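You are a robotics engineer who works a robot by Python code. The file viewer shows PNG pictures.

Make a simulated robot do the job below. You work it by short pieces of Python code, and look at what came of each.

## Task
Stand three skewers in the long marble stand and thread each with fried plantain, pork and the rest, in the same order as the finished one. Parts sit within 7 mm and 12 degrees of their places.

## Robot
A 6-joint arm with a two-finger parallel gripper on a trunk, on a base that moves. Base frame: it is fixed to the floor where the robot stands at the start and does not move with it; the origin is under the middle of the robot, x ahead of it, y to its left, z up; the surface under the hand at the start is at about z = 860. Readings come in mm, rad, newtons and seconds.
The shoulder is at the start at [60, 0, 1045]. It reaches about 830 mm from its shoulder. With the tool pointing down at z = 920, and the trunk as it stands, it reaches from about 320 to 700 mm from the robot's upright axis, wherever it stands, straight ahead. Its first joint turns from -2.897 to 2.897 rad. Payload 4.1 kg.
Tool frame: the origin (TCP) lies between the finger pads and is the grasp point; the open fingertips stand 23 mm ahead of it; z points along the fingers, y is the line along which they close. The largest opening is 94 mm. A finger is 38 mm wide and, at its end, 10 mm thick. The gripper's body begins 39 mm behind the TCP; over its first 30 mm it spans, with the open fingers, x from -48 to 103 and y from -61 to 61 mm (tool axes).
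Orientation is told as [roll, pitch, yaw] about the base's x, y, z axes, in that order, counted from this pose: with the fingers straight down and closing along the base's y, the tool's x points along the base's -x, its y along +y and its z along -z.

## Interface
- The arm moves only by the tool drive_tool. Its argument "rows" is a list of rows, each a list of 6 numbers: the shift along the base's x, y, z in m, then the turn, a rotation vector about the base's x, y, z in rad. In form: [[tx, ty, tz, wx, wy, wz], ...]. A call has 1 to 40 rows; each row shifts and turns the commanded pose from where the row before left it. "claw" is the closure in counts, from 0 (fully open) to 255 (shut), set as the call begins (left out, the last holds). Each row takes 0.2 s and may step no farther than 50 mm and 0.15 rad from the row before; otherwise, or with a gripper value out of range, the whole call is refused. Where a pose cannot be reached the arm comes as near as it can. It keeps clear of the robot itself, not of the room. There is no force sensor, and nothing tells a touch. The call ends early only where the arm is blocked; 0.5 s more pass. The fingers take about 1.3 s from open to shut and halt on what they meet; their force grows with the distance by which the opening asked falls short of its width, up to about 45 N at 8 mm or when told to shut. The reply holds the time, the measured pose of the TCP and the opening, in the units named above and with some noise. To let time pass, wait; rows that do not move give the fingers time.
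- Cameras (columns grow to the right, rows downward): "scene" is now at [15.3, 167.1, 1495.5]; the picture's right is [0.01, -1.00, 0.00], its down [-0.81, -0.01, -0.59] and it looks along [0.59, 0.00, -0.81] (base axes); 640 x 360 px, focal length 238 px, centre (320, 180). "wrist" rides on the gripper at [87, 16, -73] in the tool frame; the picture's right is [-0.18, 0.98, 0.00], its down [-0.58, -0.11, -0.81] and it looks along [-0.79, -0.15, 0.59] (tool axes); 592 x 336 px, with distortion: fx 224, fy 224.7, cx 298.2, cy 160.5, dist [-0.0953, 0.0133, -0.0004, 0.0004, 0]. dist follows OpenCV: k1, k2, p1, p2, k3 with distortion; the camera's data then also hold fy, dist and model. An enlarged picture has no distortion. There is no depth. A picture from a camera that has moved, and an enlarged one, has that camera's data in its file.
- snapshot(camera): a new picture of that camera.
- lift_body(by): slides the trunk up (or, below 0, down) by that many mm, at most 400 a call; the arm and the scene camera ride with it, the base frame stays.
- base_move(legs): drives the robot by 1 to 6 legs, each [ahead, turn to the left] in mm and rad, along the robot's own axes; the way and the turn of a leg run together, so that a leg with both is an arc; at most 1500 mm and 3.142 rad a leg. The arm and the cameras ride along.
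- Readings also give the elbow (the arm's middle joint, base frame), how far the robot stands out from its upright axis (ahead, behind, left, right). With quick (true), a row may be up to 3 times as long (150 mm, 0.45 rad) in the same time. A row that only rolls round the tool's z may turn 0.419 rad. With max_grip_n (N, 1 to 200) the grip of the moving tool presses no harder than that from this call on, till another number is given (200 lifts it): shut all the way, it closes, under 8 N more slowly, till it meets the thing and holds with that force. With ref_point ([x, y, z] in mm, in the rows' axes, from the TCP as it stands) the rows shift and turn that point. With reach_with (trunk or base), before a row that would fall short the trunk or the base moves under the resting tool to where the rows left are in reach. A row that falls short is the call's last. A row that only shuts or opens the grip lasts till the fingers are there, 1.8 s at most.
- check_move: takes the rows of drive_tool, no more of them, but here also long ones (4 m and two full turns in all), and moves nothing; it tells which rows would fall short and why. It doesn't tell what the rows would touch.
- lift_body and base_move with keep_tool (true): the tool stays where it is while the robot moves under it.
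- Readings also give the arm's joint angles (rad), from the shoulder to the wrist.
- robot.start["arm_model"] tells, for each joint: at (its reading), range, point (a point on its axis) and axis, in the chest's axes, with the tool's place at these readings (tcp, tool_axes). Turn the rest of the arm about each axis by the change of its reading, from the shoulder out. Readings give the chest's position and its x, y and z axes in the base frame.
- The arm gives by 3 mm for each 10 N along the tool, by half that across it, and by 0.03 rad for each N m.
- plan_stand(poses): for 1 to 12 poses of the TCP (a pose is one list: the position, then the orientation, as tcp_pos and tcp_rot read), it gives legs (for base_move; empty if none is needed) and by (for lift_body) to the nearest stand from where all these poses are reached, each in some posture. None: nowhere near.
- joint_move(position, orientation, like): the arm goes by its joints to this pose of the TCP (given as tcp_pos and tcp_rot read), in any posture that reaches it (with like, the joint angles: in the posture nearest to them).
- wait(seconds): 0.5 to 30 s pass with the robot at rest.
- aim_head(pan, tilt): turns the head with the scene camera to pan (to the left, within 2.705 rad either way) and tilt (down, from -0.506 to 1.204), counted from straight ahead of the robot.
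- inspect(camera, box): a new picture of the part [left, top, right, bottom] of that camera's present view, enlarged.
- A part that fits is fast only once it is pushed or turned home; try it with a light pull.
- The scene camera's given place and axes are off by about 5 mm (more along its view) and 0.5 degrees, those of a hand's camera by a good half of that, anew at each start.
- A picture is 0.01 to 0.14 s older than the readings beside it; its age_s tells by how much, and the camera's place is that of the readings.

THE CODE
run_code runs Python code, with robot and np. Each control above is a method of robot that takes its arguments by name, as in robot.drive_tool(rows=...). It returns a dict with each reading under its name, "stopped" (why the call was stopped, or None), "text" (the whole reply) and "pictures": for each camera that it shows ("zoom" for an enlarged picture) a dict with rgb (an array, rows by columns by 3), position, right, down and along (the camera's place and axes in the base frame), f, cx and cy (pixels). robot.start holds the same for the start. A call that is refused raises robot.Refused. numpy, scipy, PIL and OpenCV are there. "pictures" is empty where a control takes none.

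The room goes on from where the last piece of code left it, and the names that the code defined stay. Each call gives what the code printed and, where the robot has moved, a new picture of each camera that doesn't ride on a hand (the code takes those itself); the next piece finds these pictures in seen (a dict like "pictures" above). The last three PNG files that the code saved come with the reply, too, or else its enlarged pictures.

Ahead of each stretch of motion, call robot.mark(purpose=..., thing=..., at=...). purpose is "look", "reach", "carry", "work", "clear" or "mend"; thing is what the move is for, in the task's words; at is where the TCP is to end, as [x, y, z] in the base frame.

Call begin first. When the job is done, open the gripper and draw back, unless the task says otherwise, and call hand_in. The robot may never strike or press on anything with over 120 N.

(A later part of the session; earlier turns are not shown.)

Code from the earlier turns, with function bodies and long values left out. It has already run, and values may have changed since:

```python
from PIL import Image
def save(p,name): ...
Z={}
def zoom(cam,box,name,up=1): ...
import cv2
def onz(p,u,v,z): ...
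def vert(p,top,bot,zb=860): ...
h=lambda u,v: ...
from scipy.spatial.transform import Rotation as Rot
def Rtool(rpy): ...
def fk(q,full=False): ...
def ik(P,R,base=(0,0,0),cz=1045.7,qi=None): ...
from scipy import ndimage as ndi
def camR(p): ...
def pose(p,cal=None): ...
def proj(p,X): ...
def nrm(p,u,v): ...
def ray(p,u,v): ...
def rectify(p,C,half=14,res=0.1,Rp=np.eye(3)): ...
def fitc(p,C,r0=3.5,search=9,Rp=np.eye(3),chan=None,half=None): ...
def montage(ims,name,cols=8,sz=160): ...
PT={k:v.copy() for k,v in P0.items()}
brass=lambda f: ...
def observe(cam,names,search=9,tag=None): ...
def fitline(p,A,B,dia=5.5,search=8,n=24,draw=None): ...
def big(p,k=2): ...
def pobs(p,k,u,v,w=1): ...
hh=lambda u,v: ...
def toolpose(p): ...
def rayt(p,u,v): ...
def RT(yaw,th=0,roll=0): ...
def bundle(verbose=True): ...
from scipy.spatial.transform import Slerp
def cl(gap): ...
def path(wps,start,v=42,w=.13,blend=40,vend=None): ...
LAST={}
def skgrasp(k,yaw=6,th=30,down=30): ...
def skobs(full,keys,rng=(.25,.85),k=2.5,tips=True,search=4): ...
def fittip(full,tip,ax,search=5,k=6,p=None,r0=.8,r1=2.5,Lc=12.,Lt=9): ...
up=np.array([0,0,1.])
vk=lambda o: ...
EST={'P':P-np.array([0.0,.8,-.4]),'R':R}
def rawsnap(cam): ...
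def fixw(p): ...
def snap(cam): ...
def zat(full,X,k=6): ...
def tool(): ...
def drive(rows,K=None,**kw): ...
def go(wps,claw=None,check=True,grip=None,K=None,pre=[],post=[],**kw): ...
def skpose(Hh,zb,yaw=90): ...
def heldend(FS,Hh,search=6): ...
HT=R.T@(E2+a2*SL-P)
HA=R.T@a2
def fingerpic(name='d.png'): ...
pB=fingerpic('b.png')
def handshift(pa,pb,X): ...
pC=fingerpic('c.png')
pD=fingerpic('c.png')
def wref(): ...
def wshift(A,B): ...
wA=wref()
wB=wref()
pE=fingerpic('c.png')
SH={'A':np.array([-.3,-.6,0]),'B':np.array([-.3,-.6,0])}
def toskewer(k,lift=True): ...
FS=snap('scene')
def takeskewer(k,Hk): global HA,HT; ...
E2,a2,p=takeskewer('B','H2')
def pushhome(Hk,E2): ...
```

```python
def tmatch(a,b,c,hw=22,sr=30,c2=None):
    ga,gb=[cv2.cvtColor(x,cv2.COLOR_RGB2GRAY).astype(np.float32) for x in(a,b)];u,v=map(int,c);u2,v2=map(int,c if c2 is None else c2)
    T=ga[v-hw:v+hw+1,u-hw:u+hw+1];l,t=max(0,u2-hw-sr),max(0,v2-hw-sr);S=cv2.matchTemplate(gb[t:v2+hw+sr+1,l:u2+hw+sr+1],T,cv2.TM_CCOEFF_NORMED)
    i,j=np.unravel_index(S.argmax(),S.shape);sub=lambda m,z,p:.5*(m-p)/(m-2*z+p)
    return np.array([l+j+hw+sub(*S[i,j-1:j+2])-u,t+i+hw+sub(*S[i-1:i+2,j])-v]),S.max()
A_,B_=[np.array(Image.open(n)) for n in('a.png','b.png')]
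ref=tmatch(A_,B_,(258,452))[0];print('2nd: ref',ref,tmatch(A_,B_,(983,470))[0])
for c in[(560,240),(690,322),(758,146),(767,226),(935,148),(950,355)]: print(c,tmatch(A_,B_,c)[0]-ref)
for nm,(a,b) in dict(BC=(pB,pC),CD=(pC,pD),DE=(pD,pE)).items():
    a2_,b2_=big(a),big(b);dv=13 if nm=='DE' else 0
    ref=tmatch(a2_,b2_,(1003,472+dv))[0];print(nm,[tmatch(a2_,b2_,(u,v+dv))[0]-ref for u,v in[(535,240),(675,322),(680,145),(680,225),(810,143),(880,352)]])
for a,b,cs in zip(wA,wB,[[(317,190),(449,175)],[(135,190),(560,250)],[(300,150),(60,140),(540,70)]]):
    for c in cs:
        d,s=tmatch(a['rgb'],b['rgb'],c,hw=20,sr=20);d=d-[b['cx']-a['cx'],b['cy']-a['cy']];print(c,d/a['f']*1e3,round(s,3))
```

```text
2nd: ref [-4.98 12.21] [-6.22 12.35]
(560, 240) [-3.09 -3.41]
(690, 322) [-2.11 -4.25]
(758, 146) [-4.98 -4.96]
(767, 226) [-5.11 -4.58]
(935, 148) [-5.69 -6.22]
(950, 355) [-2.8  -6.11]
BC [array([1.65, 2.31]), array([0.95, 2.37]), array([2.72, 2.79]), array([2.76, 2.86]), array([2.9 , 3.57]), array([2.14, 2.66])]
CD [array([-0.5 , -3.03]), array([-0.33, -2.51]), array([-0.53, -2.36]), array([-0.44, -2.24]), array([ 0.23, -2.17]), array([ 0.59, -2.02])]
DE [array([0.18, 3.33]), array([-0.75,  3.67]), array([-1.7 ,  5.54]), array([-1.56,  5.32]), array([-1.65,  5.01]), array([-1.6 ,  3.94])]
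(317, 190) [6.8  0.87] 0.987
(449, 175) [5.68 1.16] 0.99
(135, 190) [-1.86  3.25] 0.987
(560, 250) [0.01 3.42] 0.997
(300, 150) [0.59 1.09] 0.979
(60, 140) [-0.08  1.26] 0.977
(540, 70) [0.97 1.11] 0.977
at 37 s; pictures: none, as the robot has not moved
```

```python
def release_check(Hk):
    pa=fingerpic('a.png');P,R=tool()
    robot.mark(purpose='clear',thing='skewer',at=(P-R[:,2]*70).round(1).tolist())
    r=drive([[0]*6],claw=cl(28),K=0);pb=fingerpic('b.png')
    A_,B_=big(pa),big(pb);ref=tmatch(A_,B_,proj(pa,PT[Hk])[0]*2+[0,12],hw=30)[0]
    for X in([-24,48,-50],[-26,48,-95],[24,48,-50]):
        c=proj(pa,P+R@X)[0]*2;print('body px',c,tmatch(A_,B_,c,hw=30)[0]-ref)
def toskewer(k):
    P,R=tool();G,RG,ax=skgrasp(k);G=G+SH[k]
    robot.mark(purpose='reach',thing='skewer',at=G.round(1).tolist())
    Rv=Slerp([0,1],Rot.from_matrix([R,RG]))(.25).as_matrix()
    go([(P-R[:,2]*70+[0,0,28],R),(np.array([450,P[1]+60,1100]),Rv),(G-RG[:,2]*95,RG),(G,RG)],blend=40,vend=.2,K=.6)
    FW=snap('wrist');save(big(FW),'w.png');P,R=tool()
    a,b=PT['b'+k]+SH[k],PT['t'+k]+SH[k];p=zat(FW,a+(b-a)*.6,2);l=fitline(p,a+(b-a)*.45,a+(b-a)*.75,5.,search=4)
    print('skewer in tool',R.T@(b-P),R.T@(a-P),'seen off',l['off'],l['w'])
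FS=snap('scene');p=zat(FS,[635,690,965]);a,b=PT['bA'],PT['tA'];d=big(p);l=fitline(p,a+(b-a)*.2,a+(b-a)*.85,5.,search=5,draw=d);print('A off',l['off'],proj(p,b)*2);save(d,'d.png')
release_check('H2')
```

```text
A off [-0.8 -0.8] [[535.97 171.41]]
  vs est: cam [ 0.73 -1.32 -1.07] read [-0.17  1.2  -1.2 ] rot(mrad) [-1.51 -1.46  2.58] [ 1.94 -0.41  1.75]
body px [780.67 267.73] [ 1.48 -1.71]
body px [949.97 143.84] [ 1.77 -0.59]
body px [979.97 345.57] [ 0.99 -0.27]
at 38 s; pictures: scene, d.png, a.png, b.png
```

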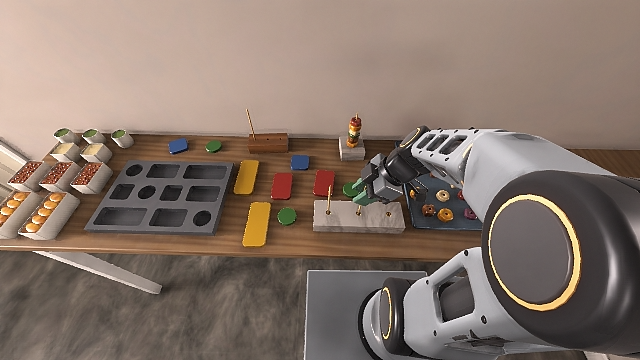

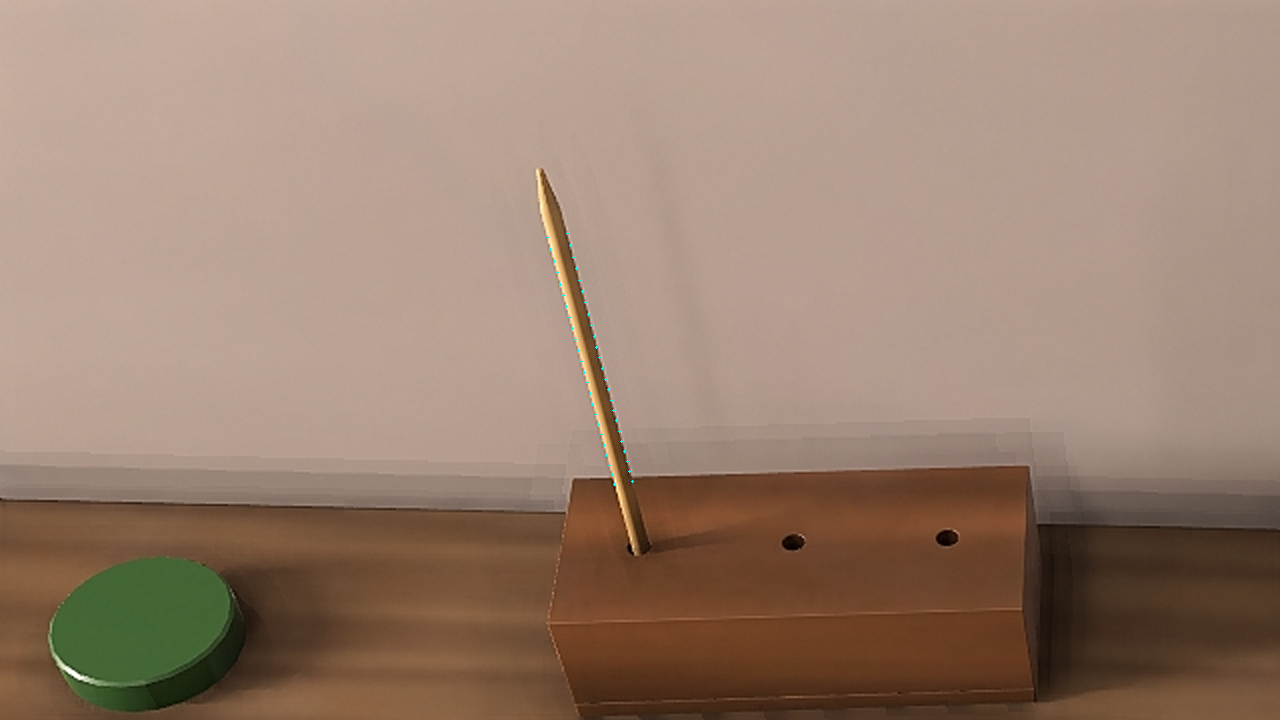

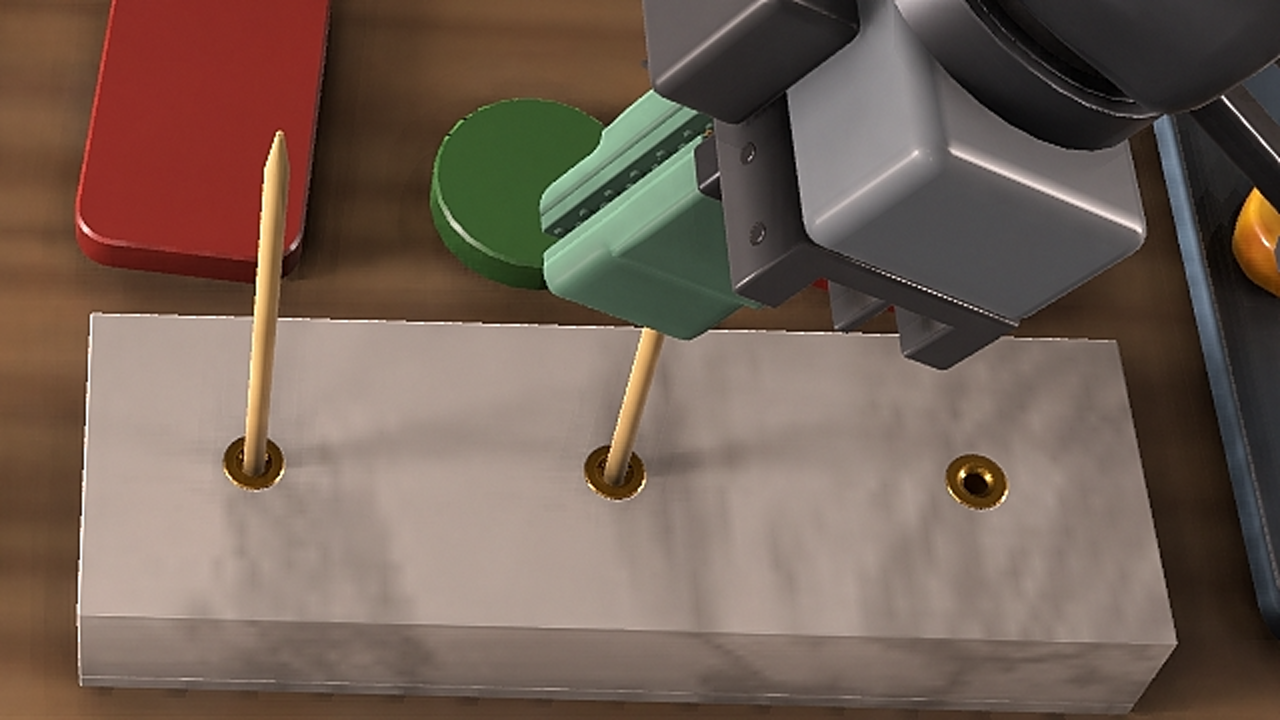

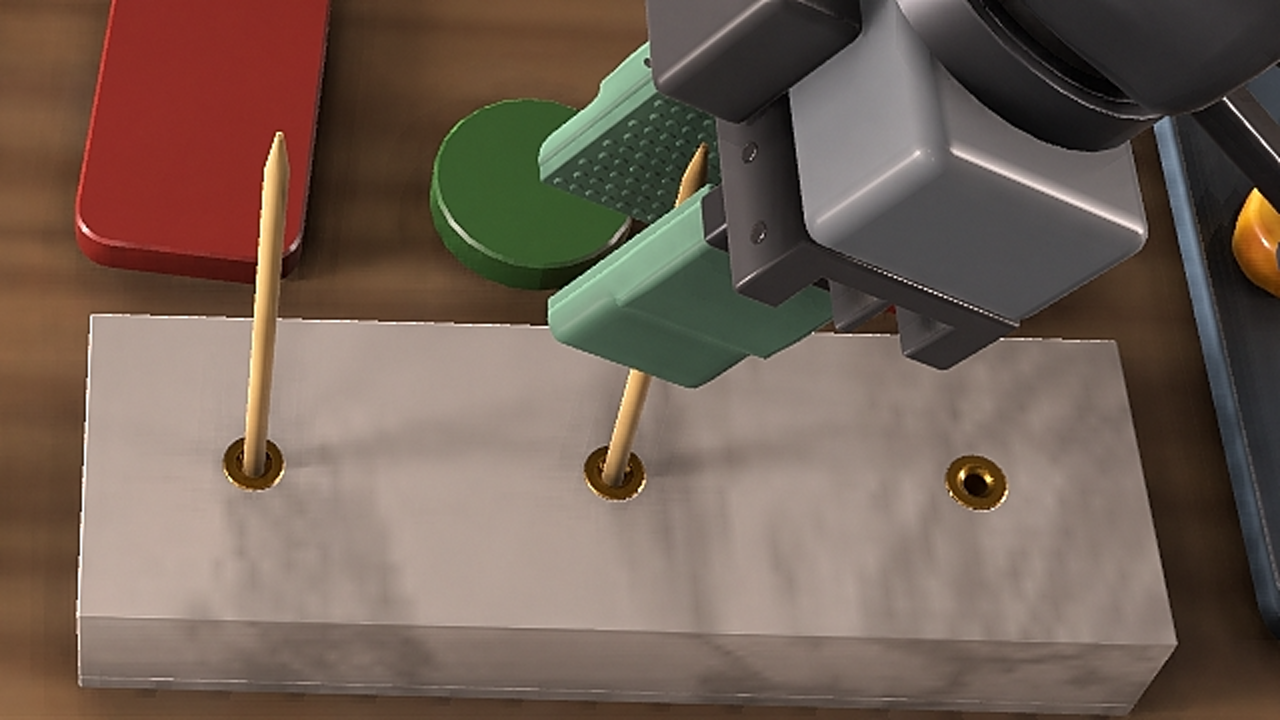

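```python
FW=snap('wrist');P,R=tool();p=zat(FW,[353,375,1010],4);save(big(p),'e.png');Z['sk2w']=p
SH['A']=np.array([-.2,-.9,0])
toskewer('A')
```

```text
vs est: cam [ 0.05  1.08 -0.58] read [-0.86  0.91 -0.91] rot(mrad) [-5.63  1.83  5.68] [-3.23  2.8   5.54]
t=42.6 rows=19 at [ 628.89  701.94 1005.66] gap 27.8 chest z 1044.4
skewer in tool [-15.04  -0.78 -26.37] [52.73 -0.14 91.63] seen off [-0.57 -0.58] 4.7505636062056515
at 43 s; pictures: scene, e.png, w.png
```

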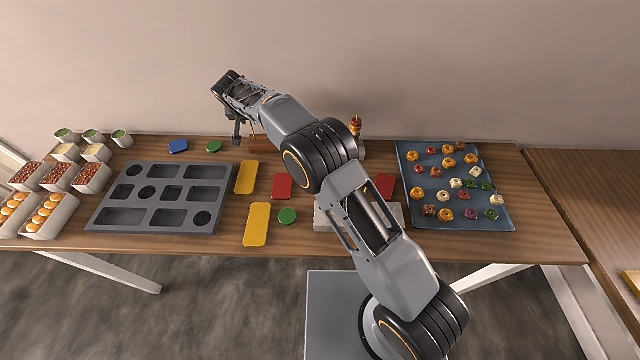

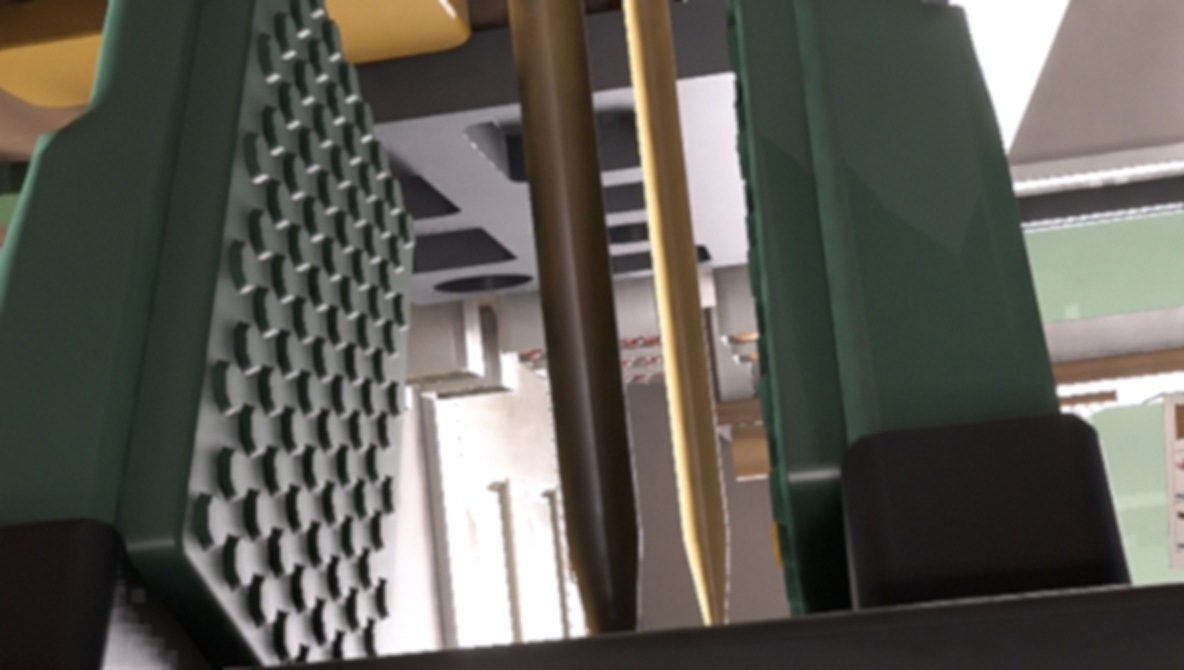

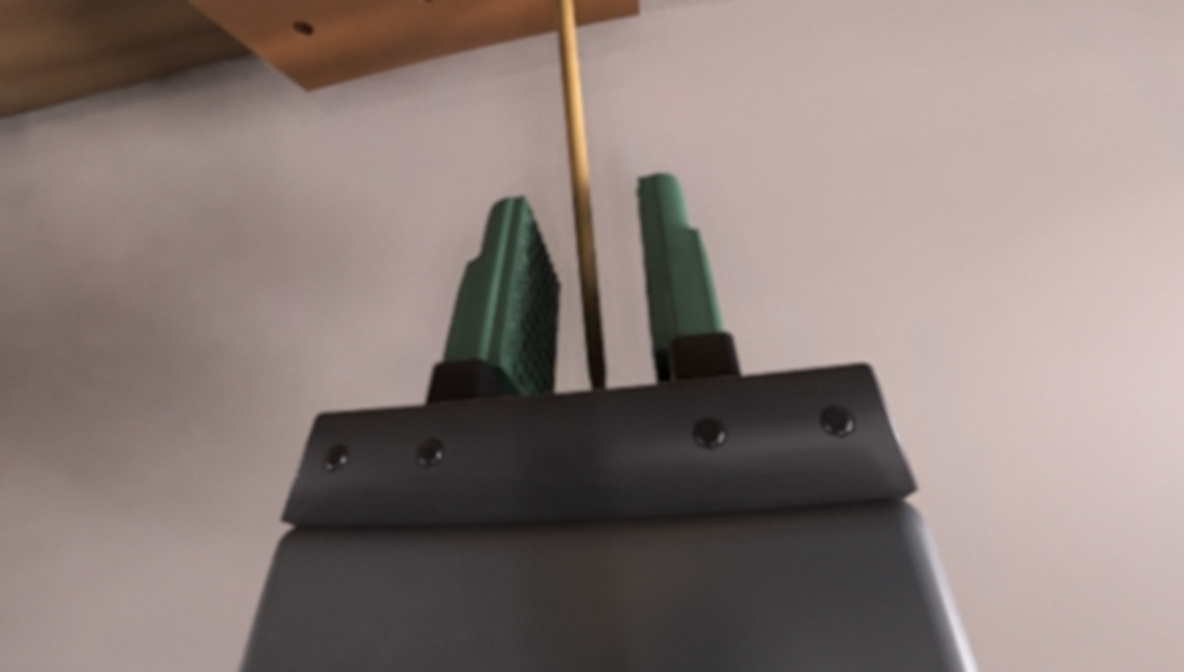

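```python
E2,a2,p=takeskewer('A','H3');print(PT['H3'],LAST['r']['joint angles'])
```

```text
vs est: cam [-0.78  0.23 -0.15] read [-0.49  2.16  0.74] rot(mrad) [1.08 0.26 1.15] [1.08 0.08 0.9 ]
gap 3.4
  vs est: cam [ 0.27 -0.58  1.07] read [-1.22 -0.4   1.36] rot(mrad) [ 4.05  4.49 -0.7 ] [ 6.71  2.58 -2.29]
48.5 20 3.4
w 4.99 end [352.83 275.96 906.64] top [ 353.5   275.46 1072.64] lean deg [ 0.23 -0.17] | end seen at [352.2  276.27 906.64] bush [353.06 275.04 899.77] 0.21
[353.22 275.11 899.77] [0.41, -0.134, 0.0, 2.314, 0.515, 1.229, -2.203]
at 48 s; pictures: scene, m.png
```

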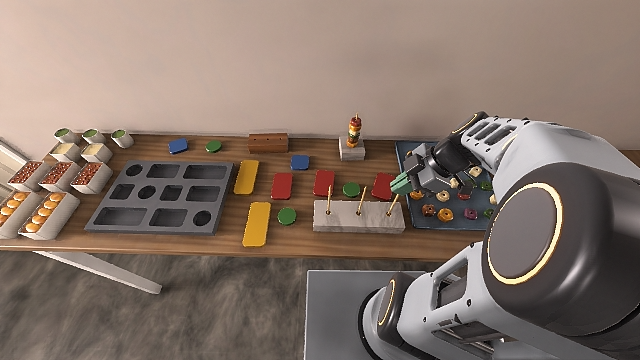

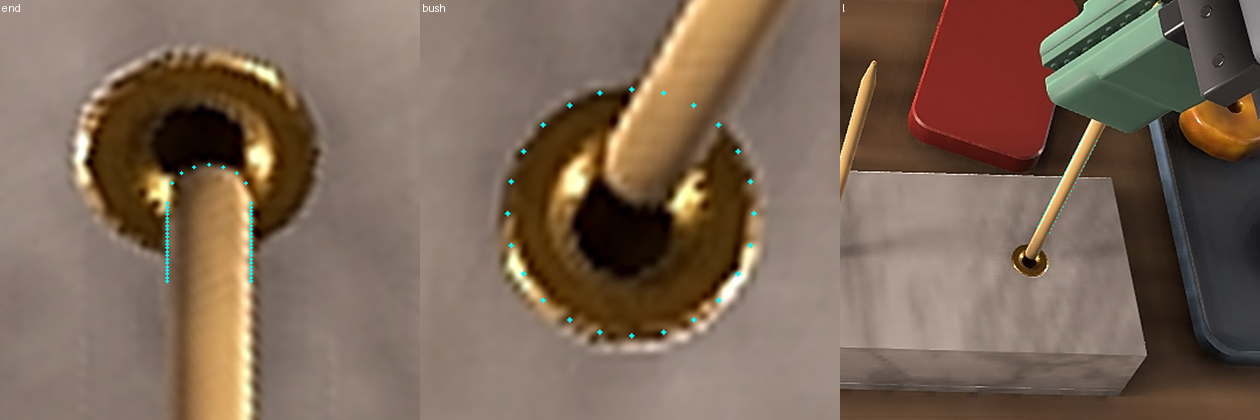

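```python
P,R=tool();d=PT['H3'][:2]-(E2[:2]+[-.3,.15]);Pb=P+np.r_[d,870.2-E2[2]]
robot.mark(purpose='work',thing='skewer',at=Pb.round(1).tolist())
go([(P+np.r_[d,-3],R),(Pb+[0,0,-8],R)],v=11,K=0,blend=2)
pC=zat(snap('scene'),Pb-[0,0,60]);save(big(pC),'a.png');wA=snap('wrist');wA3=[zat(wA,X) for X in(np.array([460,565,870.]),np.array([470,400,870.]),Pb+np.array([-700,3000,-250.]),np.array([623,363,1000.]))]
def rise(pa,pb,Hk,P,R):
    A_,B_=big(pa),big(pb);c=proj(pa,PT[Hk])[0]*2+[0,12];ref=tmatch(A_,B_,c,hw=30,c2=proj(pb,PT[Hk])[0]*2+[0,12])[0]
    for X in([-17,10,20],[17,10,20],[-24,48,-50],[-26,48,-95]):
        X=P+R@X;c=proj(pa,X)[0]*2;J=np.array([(proj(pa,X+e)[0]-proj(pa,X)[0])*2 for e in([0,1,0],[0,0,1])]).T
        print('moved (dy,dz)',np.linalg.solve(J,tmatch(A_,B_,c,hw=26)[0]-ref))
go([(Pb+[0,0,3.5],R)],v=8,K=0)
pD=zat(snap('scene'),Pb-[0,0,60]);save(big(pD),'b.png');rise(pC,pD,'H3',Pb,R)
```

```text
vs est: cam [-1.58 -1.5   7.9 ] read [-1.77 -0.85  7.47] rot(mrad) [ 6.9  -0.06  0.04] [ 7.06 -1.47 -2.68]
t=50.1 rows=7 at [354.07 273.85 997.83] gap 3.4 chest z 1045.2
  vs est: cam [-0.84 -0.4   0.06] read [ 0.23  0.75 -0.13] rot(mrad) [ 2.19  1.15 -0.51] [ 2.09  3.74 -2.66]
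t=51.4 rows=4 at [ 354.07  273.85 1009.33] gap 3.4 chest z 1044.5
moved (dy,dz) [0.53 4.01]
moved (dy,dz) [1.   3.77]
moved (dy,dz) [0.82 4.32]
moved (dy,dz) [0.99 4.63]
at 51 s; pictures: scene, a.png, b.png
```

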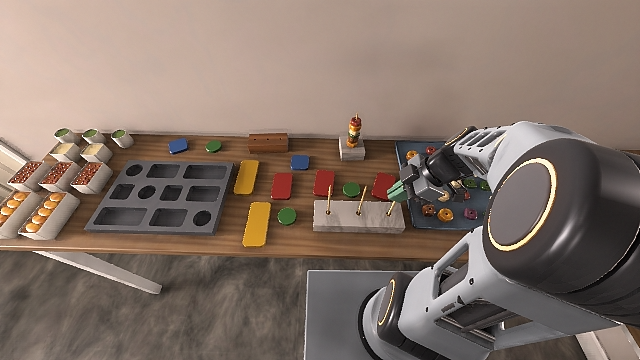

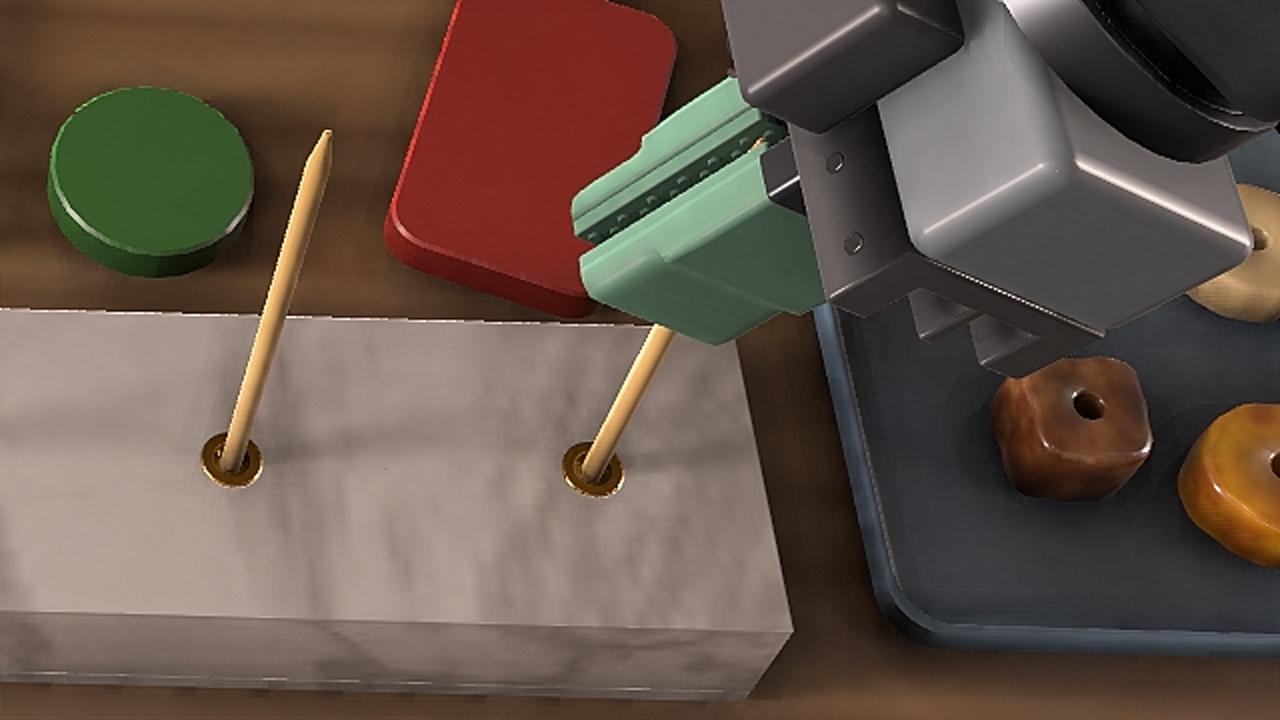

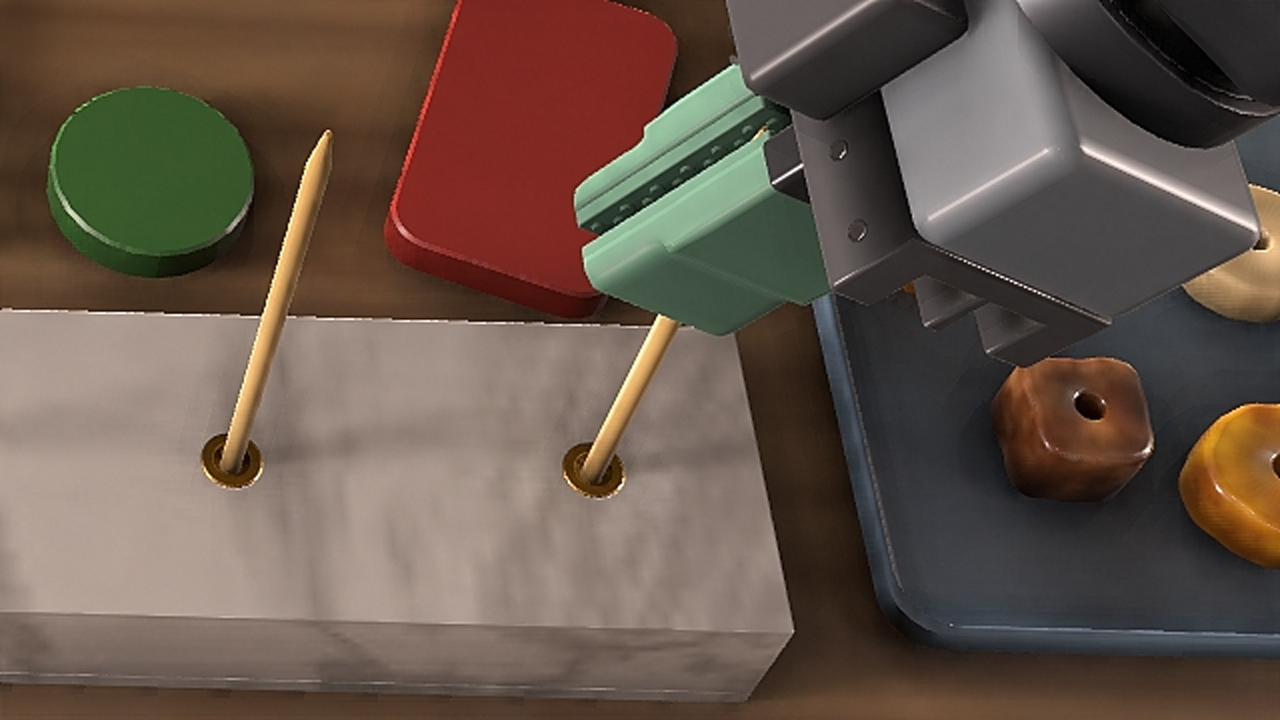

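```python
go([(Pb+[0,0,-1.2],R)],v=8,K=0)
robot.mark(purpose='clear',thing='skewer',at=(Pb-R[:,2]*70).round(1).tolist())
r=drive([[0]*6],claw=cl(30),K=0);print(r['finger_gap'])
PC=[k for k in sorted(PT) if k[0] in 'PKGCSX']
ims=[]
for k in PC:
    best=None
    for nm in('tray0a','tray0b'):
        uv=proj(Z[nm],PT[k])[0];m=min(uv[1],360-uv[1])
        if best is None or m>best[0]: best=(m,nm)
    nm='w1' if k in('K3','P2','S1','P4') else best[1]
    im=rectify(Z[nm],PT[k],25,.1).copy()
    for g in range(0,501,50):
        im[g,::4]=255;im[::4,g]=255
    ims.append((k,im))
montage(ims,'m.png',5,256)
```

```text
vs est: cam [-1.04 -0.66  0.47] read [-0.87 -0.45  1.17] rot(mrad) [ 4.91  0.78 -1.39] [ 6.07  1.12 -2.16]
t=52.0 rows=2 at [ 354.07  273.85 1004.63] gap 3.4 chest z 1044.6
  vs est: cam [-1.22 -0.42 -0.76] read [-0.77  0.55  0.27] rot(mrad) [-4.37  0.21  0.32] [-3.93  1.17 -2.17]
30.0
at 53 s; pictures: scene, m.png
```

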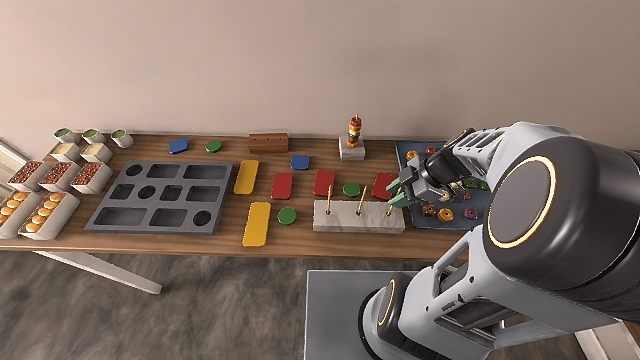

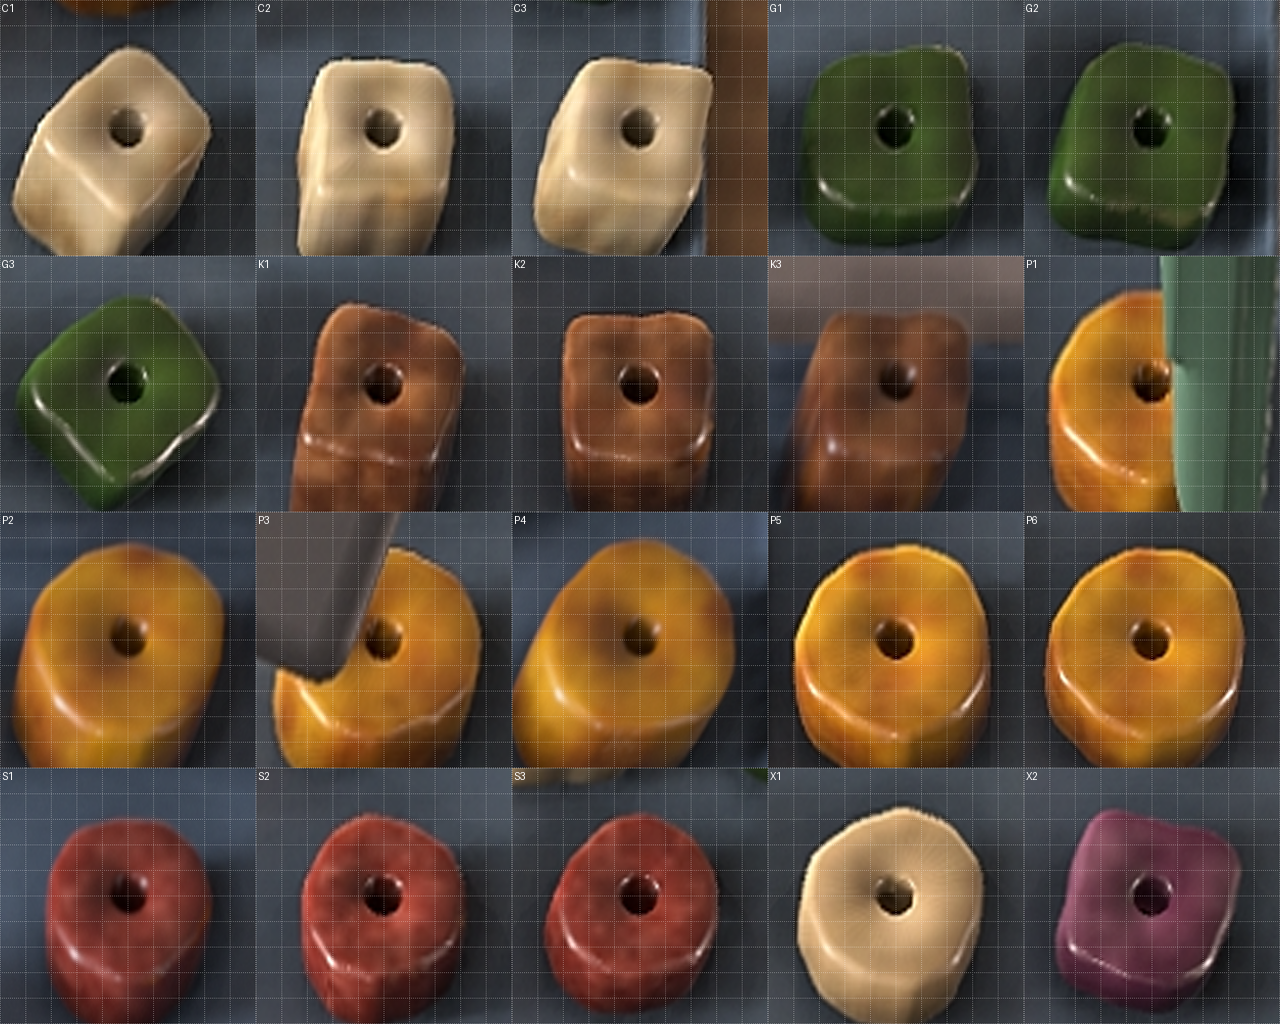

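```python
for nm,qs in[('tray0b',[(47,500),(62,500),(75,500),(600,668),(600,650),(600,640),(1215,500),(1200,500),(1187,500)]),('tray0a',[(75,300),(88,300),(98,300),(200,56),(200,70),(200,80),(1075,300),(1063,300),(1050,300)])]:
    for q in qs: print(nm,q,onz(Z[nm],*hh(*q),862.5),onz(Z[nm],*hh(*q),870))
FS=snap('scene');pm=zat(FS,[623,363,965]);Z['model2']=pm
def sq(C,a,yaw,z,rc=4):
    t=np.linspace(0,2*np.pi,80);n=5;r=a/(np.abs(np.cos(t))**n+np.abs(np.sin(t))**n)**(1/n);t=t+np.radians(yaw)
    return np.c_[C[0]+r*np.cos(t),C[1]+r*np.sin(t),np.full(80,z)]
ims=[]
for nm in('model0','model2','model1w'):
    p=Z[nm];X=np.array([623.5,363.5,955]);o,_=pose(p);v=(X-o)/np.linalg.norm(X-o);e=np.cross(up,v);e/=np.linalg.norm(e);u=np.cross(v,e)
    ims.append(rectify(p,X,60,.14,np.c_[u,e,v])[:,215:-215])
save(np.hstack(ims),'m.png')
p=zat(FS,[353,360,990],5);save(big(p),'d.png');Z['tips0']=p
```

```text
tray0b (47, 500) [372.81 199.63 862.5 ] [368.51 199.26 870.  ]
tray0b (62, 500) [372.87 195.89 862.5 ] [368.57 195.56 870.  ]
tray0b (75, 500) [372.92 192.64 862.5 ] [368.62 192.35 870.  ]
tray0b (600, 668) [328.43  64.67 862.5 ] [324.65  65.89 870.  ]
tray0b (600, 650) [333.24  64.31 862.5 ] [329.4   65.54 870.  ]
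tray0b (600, 640) [335.93  64.11 862.5 ] [332.06  65.34 870.  ]
tray0b (1215, 500) [377.26 -93.46 862.5 ] [372.91 -90.36 870.  ]
tray0b (1200, 500) [377.2  -89.68 862.5 ] [372.85 -86.62 870.  ]
tray0b (1187, 500) [377.16 -86.4  862.5 ] [372.8  -83.38 870.  ]
tray0a (75, 300) [583.22 199.32 862.5 ] [576.42 198.95 870.  ]
tray0a (88, 300) [583.29 195.51 862.5 ] [576.49 195.19 870.  ]
tray0a (98, 300) [583.34 192.59 862.5 ] [576.54 192.3  870.  ]
tray0a (200, 56) [686.69 163.38 862.5 ] [678.66 163.44 870.  ]
tray0a (200, 70) [680.39 163.34 862.5 ] [672.44 163.4  870.  ]
tray0a (200, 80) [675.93 163.31 862.5 ] [668.03 163.37 870.  ]
tray0a (1075, 300) [588.6  -94.54 862.5 ] [581.74 -91.43 870.  ]
tray0a (1063, 300) [588.53 -91.   862.5 ] [581.67 -87.93 870.  ]
tray0a (1050, 300) [588.46 -87.16 862.5 ] [581.6  -84.14 870.  ]
at 53 s; pictures: m.png, d.png
```

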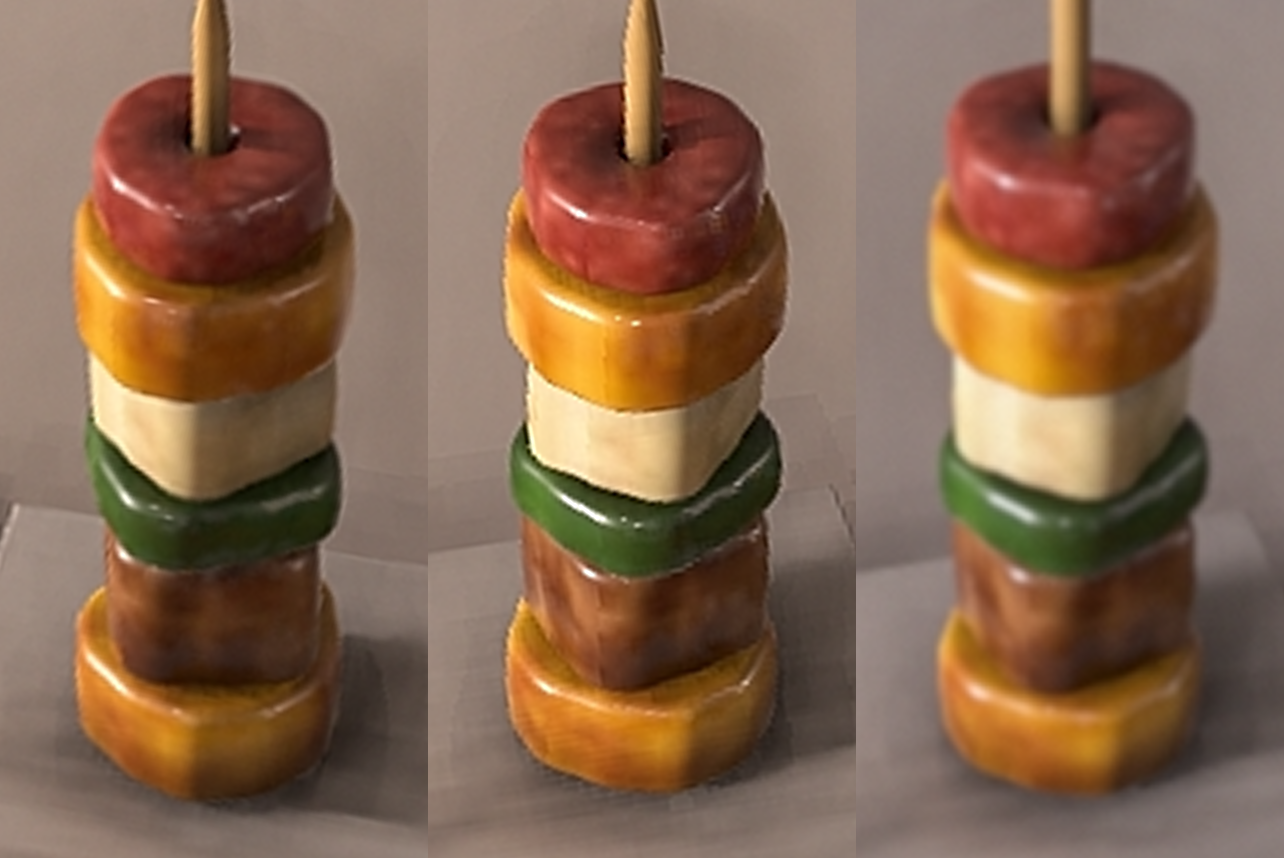

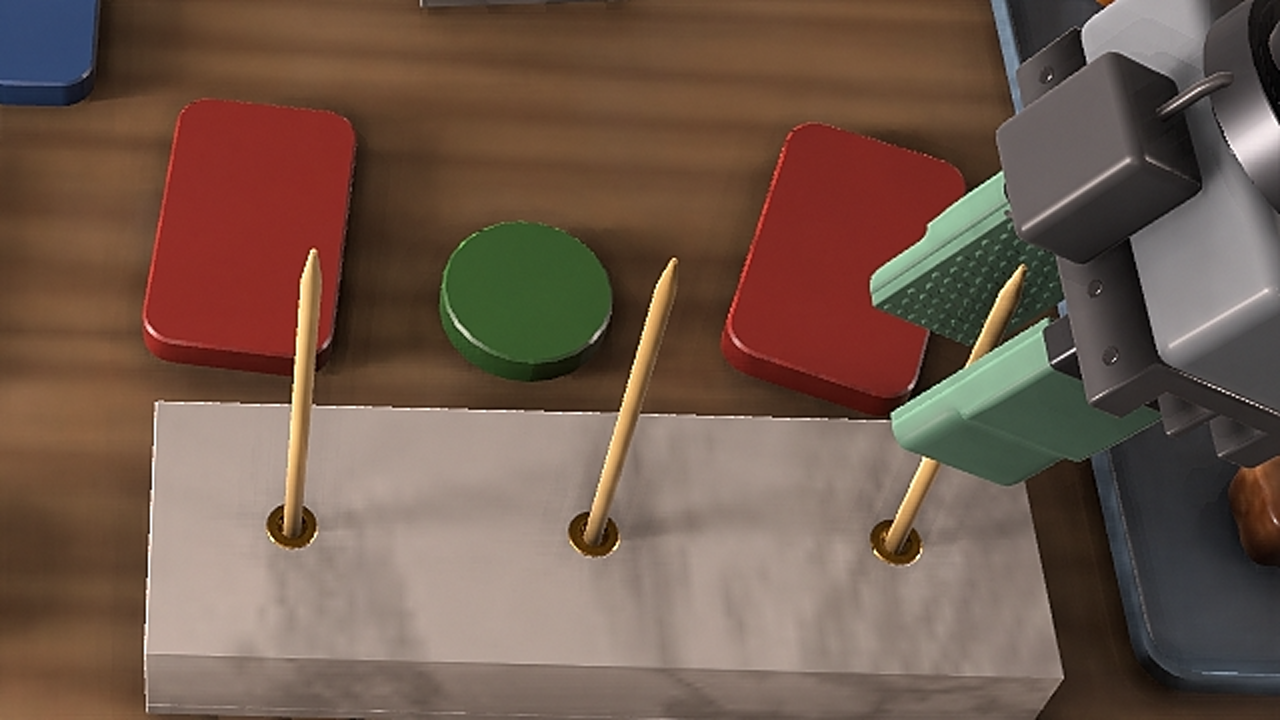

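```python
YAW=dict(C1=-43,C2=-2,C3=-5,G1=6,G2=-11,G3=40,K1=-13,K2=0,K3=-1,X2=-13)
WID=dict(C=27,G=32,K=29.5,P=38,S=32,X=35.5);THK=dict(C=20.5,G=12.5,K=24.5,P=18.3,S=14.4,X=15);FLOOR=862.3
def outline(k):
    C=PT[k];t=np.linspace(0,2*np.pi,90)
    if k in YAW: return sq(C,(32 if k=='X2' else WID[k[0]])/2+.3,YAW[k],0)[:,:2]
    return C[:2]+(WID[k[0]]/2+.3)*np.c_[np.cos(t),np.sin(t)]
s_=np.arange(0,1,.002)[:,None];cs=np.array([[333.5,192],[671,192],[671,-84.5],[333.5,-84.5],[333.5,192]]);RIM=np.vstack([a+(b-a)*s_ for a,b in zip(cs,cs[1:])])
BODY=np.array([[x,y,z] for x in(-29,29) for y in(-53,53) for z in(-39,-105)]+[[-48,y,z] for y in(-20,20) for z in(-39,-95)]+[[x,y,z] for x in(72,103) for y in(-2,34) for z in(-55,-90)]+[[48*np.cos(t),48*np.sin(t),z] for t in np.arange(0,6.3,.3) for z in(-107,-177)],float)
def gpose(k,yaw,th=0,off=0):
    """TCP pose: hole on tool x=off, the lowest finger corner 2.6 mm over the tray"""
    R=RT(yaw,th);t=np.radians(th);z=FLOOR+2.6+23*np.cos(t)+19*np.sin(t)
    f=np.array([np.cos(np.radians(yaw)),np.sin(np.radians(yaw))]);ahead=(z-(FLOOR+THK[k[0]]*.7))*np.tan(t)-off
    return np.r_[PT[k][:2]-f*ahead,z],R
def clear(k,left,yaw,gap,th=0,off=0):
    P,R=gpose(k,yaw,th,off);tipc=P+R[:,2]*23;f=np.array([np.cos(np.radians(yaw)),np.sin(np.radians(yaw))]);s=np.array([-f[1],f[0]]);m=99
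    for o in left+['rim']:
        if o==k: continue
        Q=(RIM if o=='rim' else outline(o))-tipc[:2];w=14 if o[0]=='K' else 10.5
        d=np.hypot(np.maximum(np.abs(Q@f+th*.1)-19-th*.1,0),np.maximum(np.abs(Q@s)-gap/2-w,0)).min();m=min(m,d)
    W=P+BODY@R.T
    return m,688-W[:,0].max(),np.hypot(W[:,0]-353,W[:,1]-275).min()
def plan(k,left):
    best=[]
    yaws=[y for y in(YAW[k]-90,YAW[k],YAW[k]+90) if -100<=y<=60] if k in YAW else range(-90,46,5)
    for y in yaws:
      for th in(0,8,15):
        for off in((0,-4,4,-8,8) if k in YAW else(0,-4,4)):
          for ex in(14,11,8):
            gap=WID[k[0]]+ex;m,wall,sk=clear(k,left,y,gap,th,off)
            if wall<10 or sk<25: continue
            best.append((min(m,ex/2,6)-.09*th-.12*abs(off)-abs(y+15)*.006+min(m,12)*.04,y,th,off,gap,round(m,1),round(wall)))
    return max(best)
left=list(PC);SEQ=[]
for s in range(3):
    for kind in 'PKGCPS':
        c=[(plan(k,left),k) for k in left if k[0]==kind];b,k=max(c);SEQ.append((s,k,b));left.remove(k);print(s,k,np.array(b))
```

```text
0 P3 [  6.48 -15.     0.     0.    52.    18.1   66.  ]
0 K2 [  5.91 -90.     0.     0.    43.5    9.   254.  ]
0 G3 [  6.09 -50.     0.     0.    46.     7.6  250.  ]
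0 C2 [  3.53  -2.     0.     0.    35.     3.5  153.  ]
0 P6 [  6.42  -5.     0.     0.    52.    13.8  269.  ]
0 S3 [  6.45 -10.     0.     0.    46.    12.5  195.  ]
1 P1 [ 5.68  0.    0.    0.   49.    6.8  40.  ]
1 K1 [  5.72 -13.     0.     0.    40.5    5.8  110.  ]
1 G1 [  5.92 -84.     0.     0.    46.     8.3  144.  ]
1 C1 [  3.36 -43.     0.     0.    35.     3.4   93.  ]
1 P5 [  5.51 -90.     0.     0.    52.     5.7  192.  ]
1 S2 [  6.48 -15.     0.     0.    46.    15.9   93.  ]
2 P4 [  5.37 -75.     0.     0.    49.     5.8   37.  ]
2 K3 [-2.21 -1.   15.   -8.   37.5   0.2  11.  ]
2 G2 [ -0.02 -11.     0.     0.    46.     0.   156.  ]
2 C3 [ -0.06  -5.     0.     0.    41.     0.   211.  ]
2 P2 [ 5.47 -5.    8.    0.   52.    6.3  11.  ]
2 S1 [ 6.39  0.    0.    0.   46.   22.3  10.  ]
at 53 s; pictures: none, as the robot has not moved
```

```python
cs=np.array([[334,195],[674,195],[674,-86.3],[334,-86.3],[334,195]]);RIM=np.vstack([a+(b-a)*s_ for a,b in zip(cs,cs[1:])])
from functools import lru_cache
NB={k:[o for o in PC if o!=k and np.linalg.norm(PT[o][:2]-PT[k][:2])<72] for k in PC}
@lru_cache(None)
def planc(k,nb):
    left=list(nb);best=[]
    yaws=[y for y in(YAW[k]-90,YAW[k],YAW[k]+90) if -105<=y<=60] if k in YAW else range(-90,46,5)
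    for y in yaws:
      for th in((0,8,15) if PT[k][0]>620 else(0,)):
        for off in((0,-4,4,-7,7,-10) if k in YAW else(0,-4,4)):
          for ex in(14,11,8):
            gap=WID[k[0]]+ex;m,wall,sk=clear(k,left,y,gap,th,off)
            if wall<10 or sk<25: continue
            best.append((min(m,ex/2,6)-.06*th-.1*abs(off)-abs(y+15)*.008+min(m,12)*.04,y,th,off,gap,round(m,1),round(wall)))
    return max(best)
beam=[(0,[],tuple(PC))]
for s in range(3):
    for kind in 'PKGCPS':
        nx={}
        for c,sq_,left in beam:
            for k in left:
                if k[0]!=kind: continue
                b=planc(k,tuple(o for o in NB[k] if o in left));l2=tuple(o for o in left if o!=k);c2=c+(7-b[0])**2+PT[k][0]*(2-s)*.0005
                if l2 not in nx or c2<nx[l2][0]: nx[l2]=(c2,sq_+[(s,k,b)],l2)
        beam=sorted(nx.values(),key=lambda x:x[0])[:3000]
SEQ=beam[0][1]
for s,k,b in SEQ: print(s,k,np.array(b))
```

```text
0 P3 [  6.48 -15.     0.     0.    52.    28.1   66.  ]
0 K2 [  5.76 -90.     0.     0.    43.5    9.   254.  ]
0 G3 [  6.  -50.    0.    0.   46.    7.1 250. ]
0 C1 [  4.05 -43.     0.     0.    38.     4.1   93.  ]
0 P6 [  6.4  -5.    0.    0.   52.   13.3 269. ]
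0 S3 [  6.3  -5.    0.    0.   46.    9.6 196. ]
1 P1 [ 6.21  0.    0.    0.   52.    8.3  40.  ]
1 K1 [   5.78 -103.      0.      0.     43.5    17.5   103.  ]
1 G1 [  5.86 -84.     0.     0.    46.    10.2  144.  ]
1 C3 [  0.9 -95.    0.  -10.   35.    2.4 205. ]
1 P5 [  5.75 -90.     0.     0.    52.     8.7  192.  ]
1 S1 [ 6.16  0.    0.    0.   46.    7.   10.  ]
2 P2 [  3.71 -35.    15.    -4.    49.     5.    14.  ]
2 K3 [ 4.58 -1.   15.   -7.   43.5   7.3  10.  ]
2 G2 [   4.62 -101.      0.    -10.     46.      7.6   148.  ]
2 C2 [  6.38  -2.     0.     0.    41.    88.6  153.  ]
2 P4 [  5.92 -85.     0.     0.    52.    12.9   40.  ]
2 S2 [  6.48 -15.     0.     0.    46.    18.9   93.  ]
at 53 s; pictures: none, as the robot has not moved
```

```python
TIPZ=1036.0;HK=['H1','H2','H3'];STACK=[899.7]*3;TIP=[np.r_[PT[k][:2],TIPZ] for k in HK]
def tipmask(p,tip,search=5,Lt=16):
    """bright skewer on a darker ground: fit the silhouette by area"""
    o,R=pose(p);v=(tip-o)/np.linalg.norm(tip-o);e=np.cross(up,v);e/=np.linalg.norm(e);u=np.cross(v,e);u*=np.sign(u@up)
    half=search+13;res=.1;im=rectify(p,tip,half,res,np.c_[u,e,v]);G=im[...,1].astype(np.float32);n=G.shape[0];c=(n-1)/2;fs=u@up;se=abs(v@up)
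    a,b=np.meshgrid(np.arange(-3,Lt*fs,res),np.arange(-4.5,4.51,res),indexing='ij');M=np.zeros(a.shape,bool)
    for t in np.arange(0,Lt+5,.15):
        r=min(.8+t*1.7/12,2.5);M|=((a-t*fs)/(r*se))**2+(b/r)**2<=1
    T=ndi.gaussian_filter(M.astype(np.float32),2.5);S=cv2.matchTemplate(G,T,cv2.TM_CCOEFF_NORMED)
    I,J=np.indices(S.shape);S2=np.where((np.abs(I+30-c)<=search/res)&(np.abs(J+45-c)<=search/res),S,-1);i,j=np.unravel_index(S2.argmax(),S.shape)
    X=tip-(i+30-c)*res*u-(j+45-c)*res*e;vv=im.copy();E=M&~ndi.binary_erosion(M);E[-1]=0;E[1::2]=0;vv[i:i+M.shape[0],j:j+M.shape[1]][E]=(0,255,255)
    return onz(p,*proj(p,X)[0],TIPZ),S2.max(),vv
def scenetips(which=(0,1,2),ims=None):
    FS=snap('scene')
    for s in which:
        X,q,v=tipmask(zat(FS,TIP[s]),np.r_[PT[HK[s]][:2],TIPZ]);print('scene tip',s,X[:2]-PT[HK[s]][:2],round(q,2))
        if q>.75: TIP[s]=X
        if ims is not None: ims.append((f'scene tip{s}',v))
def boxes(gap,held):
    B=[[-29,29,-53,53,-107,-39],[-48,-28,-20,20,-95,-39],[-19,19,gap/2,gap/2+14,-39,23],[-19,19,-gap/2-14,-gap/2,-39,23],[70,104,-3,35,-92,-54],[20,100,-5,30,-125,-85],[-48,48,-48,48,-230,-107]]
    if held: B.append([-30,20,-20,20,0,27])
    return np.array(B,float)
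def pathclear(rows,gap,held,skip=None):
    ob=[]
    for s in range(3):
        for z in np.arange(900,1037,4): ob.append([*TIP[s][:2],z,21 if z<STACK[s]+2 else 3,s])
    for z in np.arange(900,1037,4): ob.append([623.5,363.5,z,21 if z<1008 else 3,3])
    for x in np.arange(312,394,8):
        for y in(235,485): ob.append([x,y,900,1,4])
    for x in np.arange(583,665,8): ob.append([x,322,900,1,3])
    ob=np.array(ob);B=boxes(gap,held);P,R=tool();m=np.full(6,999.)
    for r in rows:
        r=np.array(r)
        for _ in range(4):
            P=P+r[:3]*250;R=Rot.from_rotvec(r[3:]/4).as_matrix()@R;Q=(ob[:,:3]-P)@R
            d=np.linalg.norm(np.maximum(np.maximum(B[None,:,0::2]-Q[:,None],Q[:,None]-B[None,:,1::2]),0),axis=2).min(1)-ob[:,3]
            for s in range(5): m[s]=min(m[s],d[ob[:,4]==s].min())
            m[5]=min(m[5],688-(P+BODY@R.T)[:,0].max())
    return m
def run(wps,gap,held,own=None,claw=None,K=None,dry=False,rows=None,**kw):
    rows=rows or path(wps,tool(),**kw);m=pathclear(rows,gap,held);print('clear',m.round(0),'rows',len(rows))
    assert all(m[i]>(8 if i==5 else 12) for i in range(6) if i!=own) and (own is None or m[own]>3),'too near'
    c=robot.check_move(rows=rows)['text'];assert 'every row is in reach' in c,c
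    if dry: return
    r=drive(rows,K=K,**({} if claw is None else dict(claw=claw)));print('t',r['time_s'],'gap',r['finger_gap'],'at',EST['P'],'q',r['joint angles'])
NAME=dict(P='fried plantain',K='pork',G='green pepper',C='cream cube',S='red sausage')
ims=[];scenetips(ims=ims);montage(ims,'m.png',3,360)
s,k,b=SEQ[0];G,RG=gpose(k,*b[1:4]);P,R=tool()
robot.mark(purpose='reach',thing=NAME[k[0]],at=G.round(1).tolist())
run([(P-R[:,2]*65+[0,0,10],R),(G+[0,0,95],RG),(G+[0,0,45],RG)],30,False,own=2,claw=cl(b[4]),K=.7,blend=35)
o2=observe('wrist',PC,search=3)
for o in o2: print(o['k'],(o['X']-PT[o['k']])[:2],round(o['s'],2),end=' | ')
save(big(snap('wrist')),'w.png')
```

```text
scene tip 0 [-0.85  0.05] 0.86
scene tip 1 [-1.27  0.52] 0.79
scene tip 2 [-1.7   4.46] 0.76
clear [143.  59.   9. 217.  84.  66.] rows 20
  vs est: cam [-0.89  1.14 -0.72] read [-1.08  0.53 -0.1 ] rot(mrad) [-3.9   3.34  4.71] [-5.28  3.48  1.81]
t 57.2 gap 51.6 at [570.16  32.67 932.4 ] q [0.515, 0.768, 0.0, 1.318, -0.007, 1.056, -0.237]
C1 [-1.76  1.37] 0.32 | G2 [-1.26  1.16] 0.39 | K3 [-2.95  1.14] 0.26 | P1 [-2.65 -0.66] 0.42 | P2 [-2.77  0.68] 0.32 | P3 [-2.26  0.53] 0.35 | P4 [-2.66 -1.73] 0.04 | S1 [-2.67  0.36] 0.09 |
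at 57 s; pictures: scene, m.png, wrist_m.png, w.png
```

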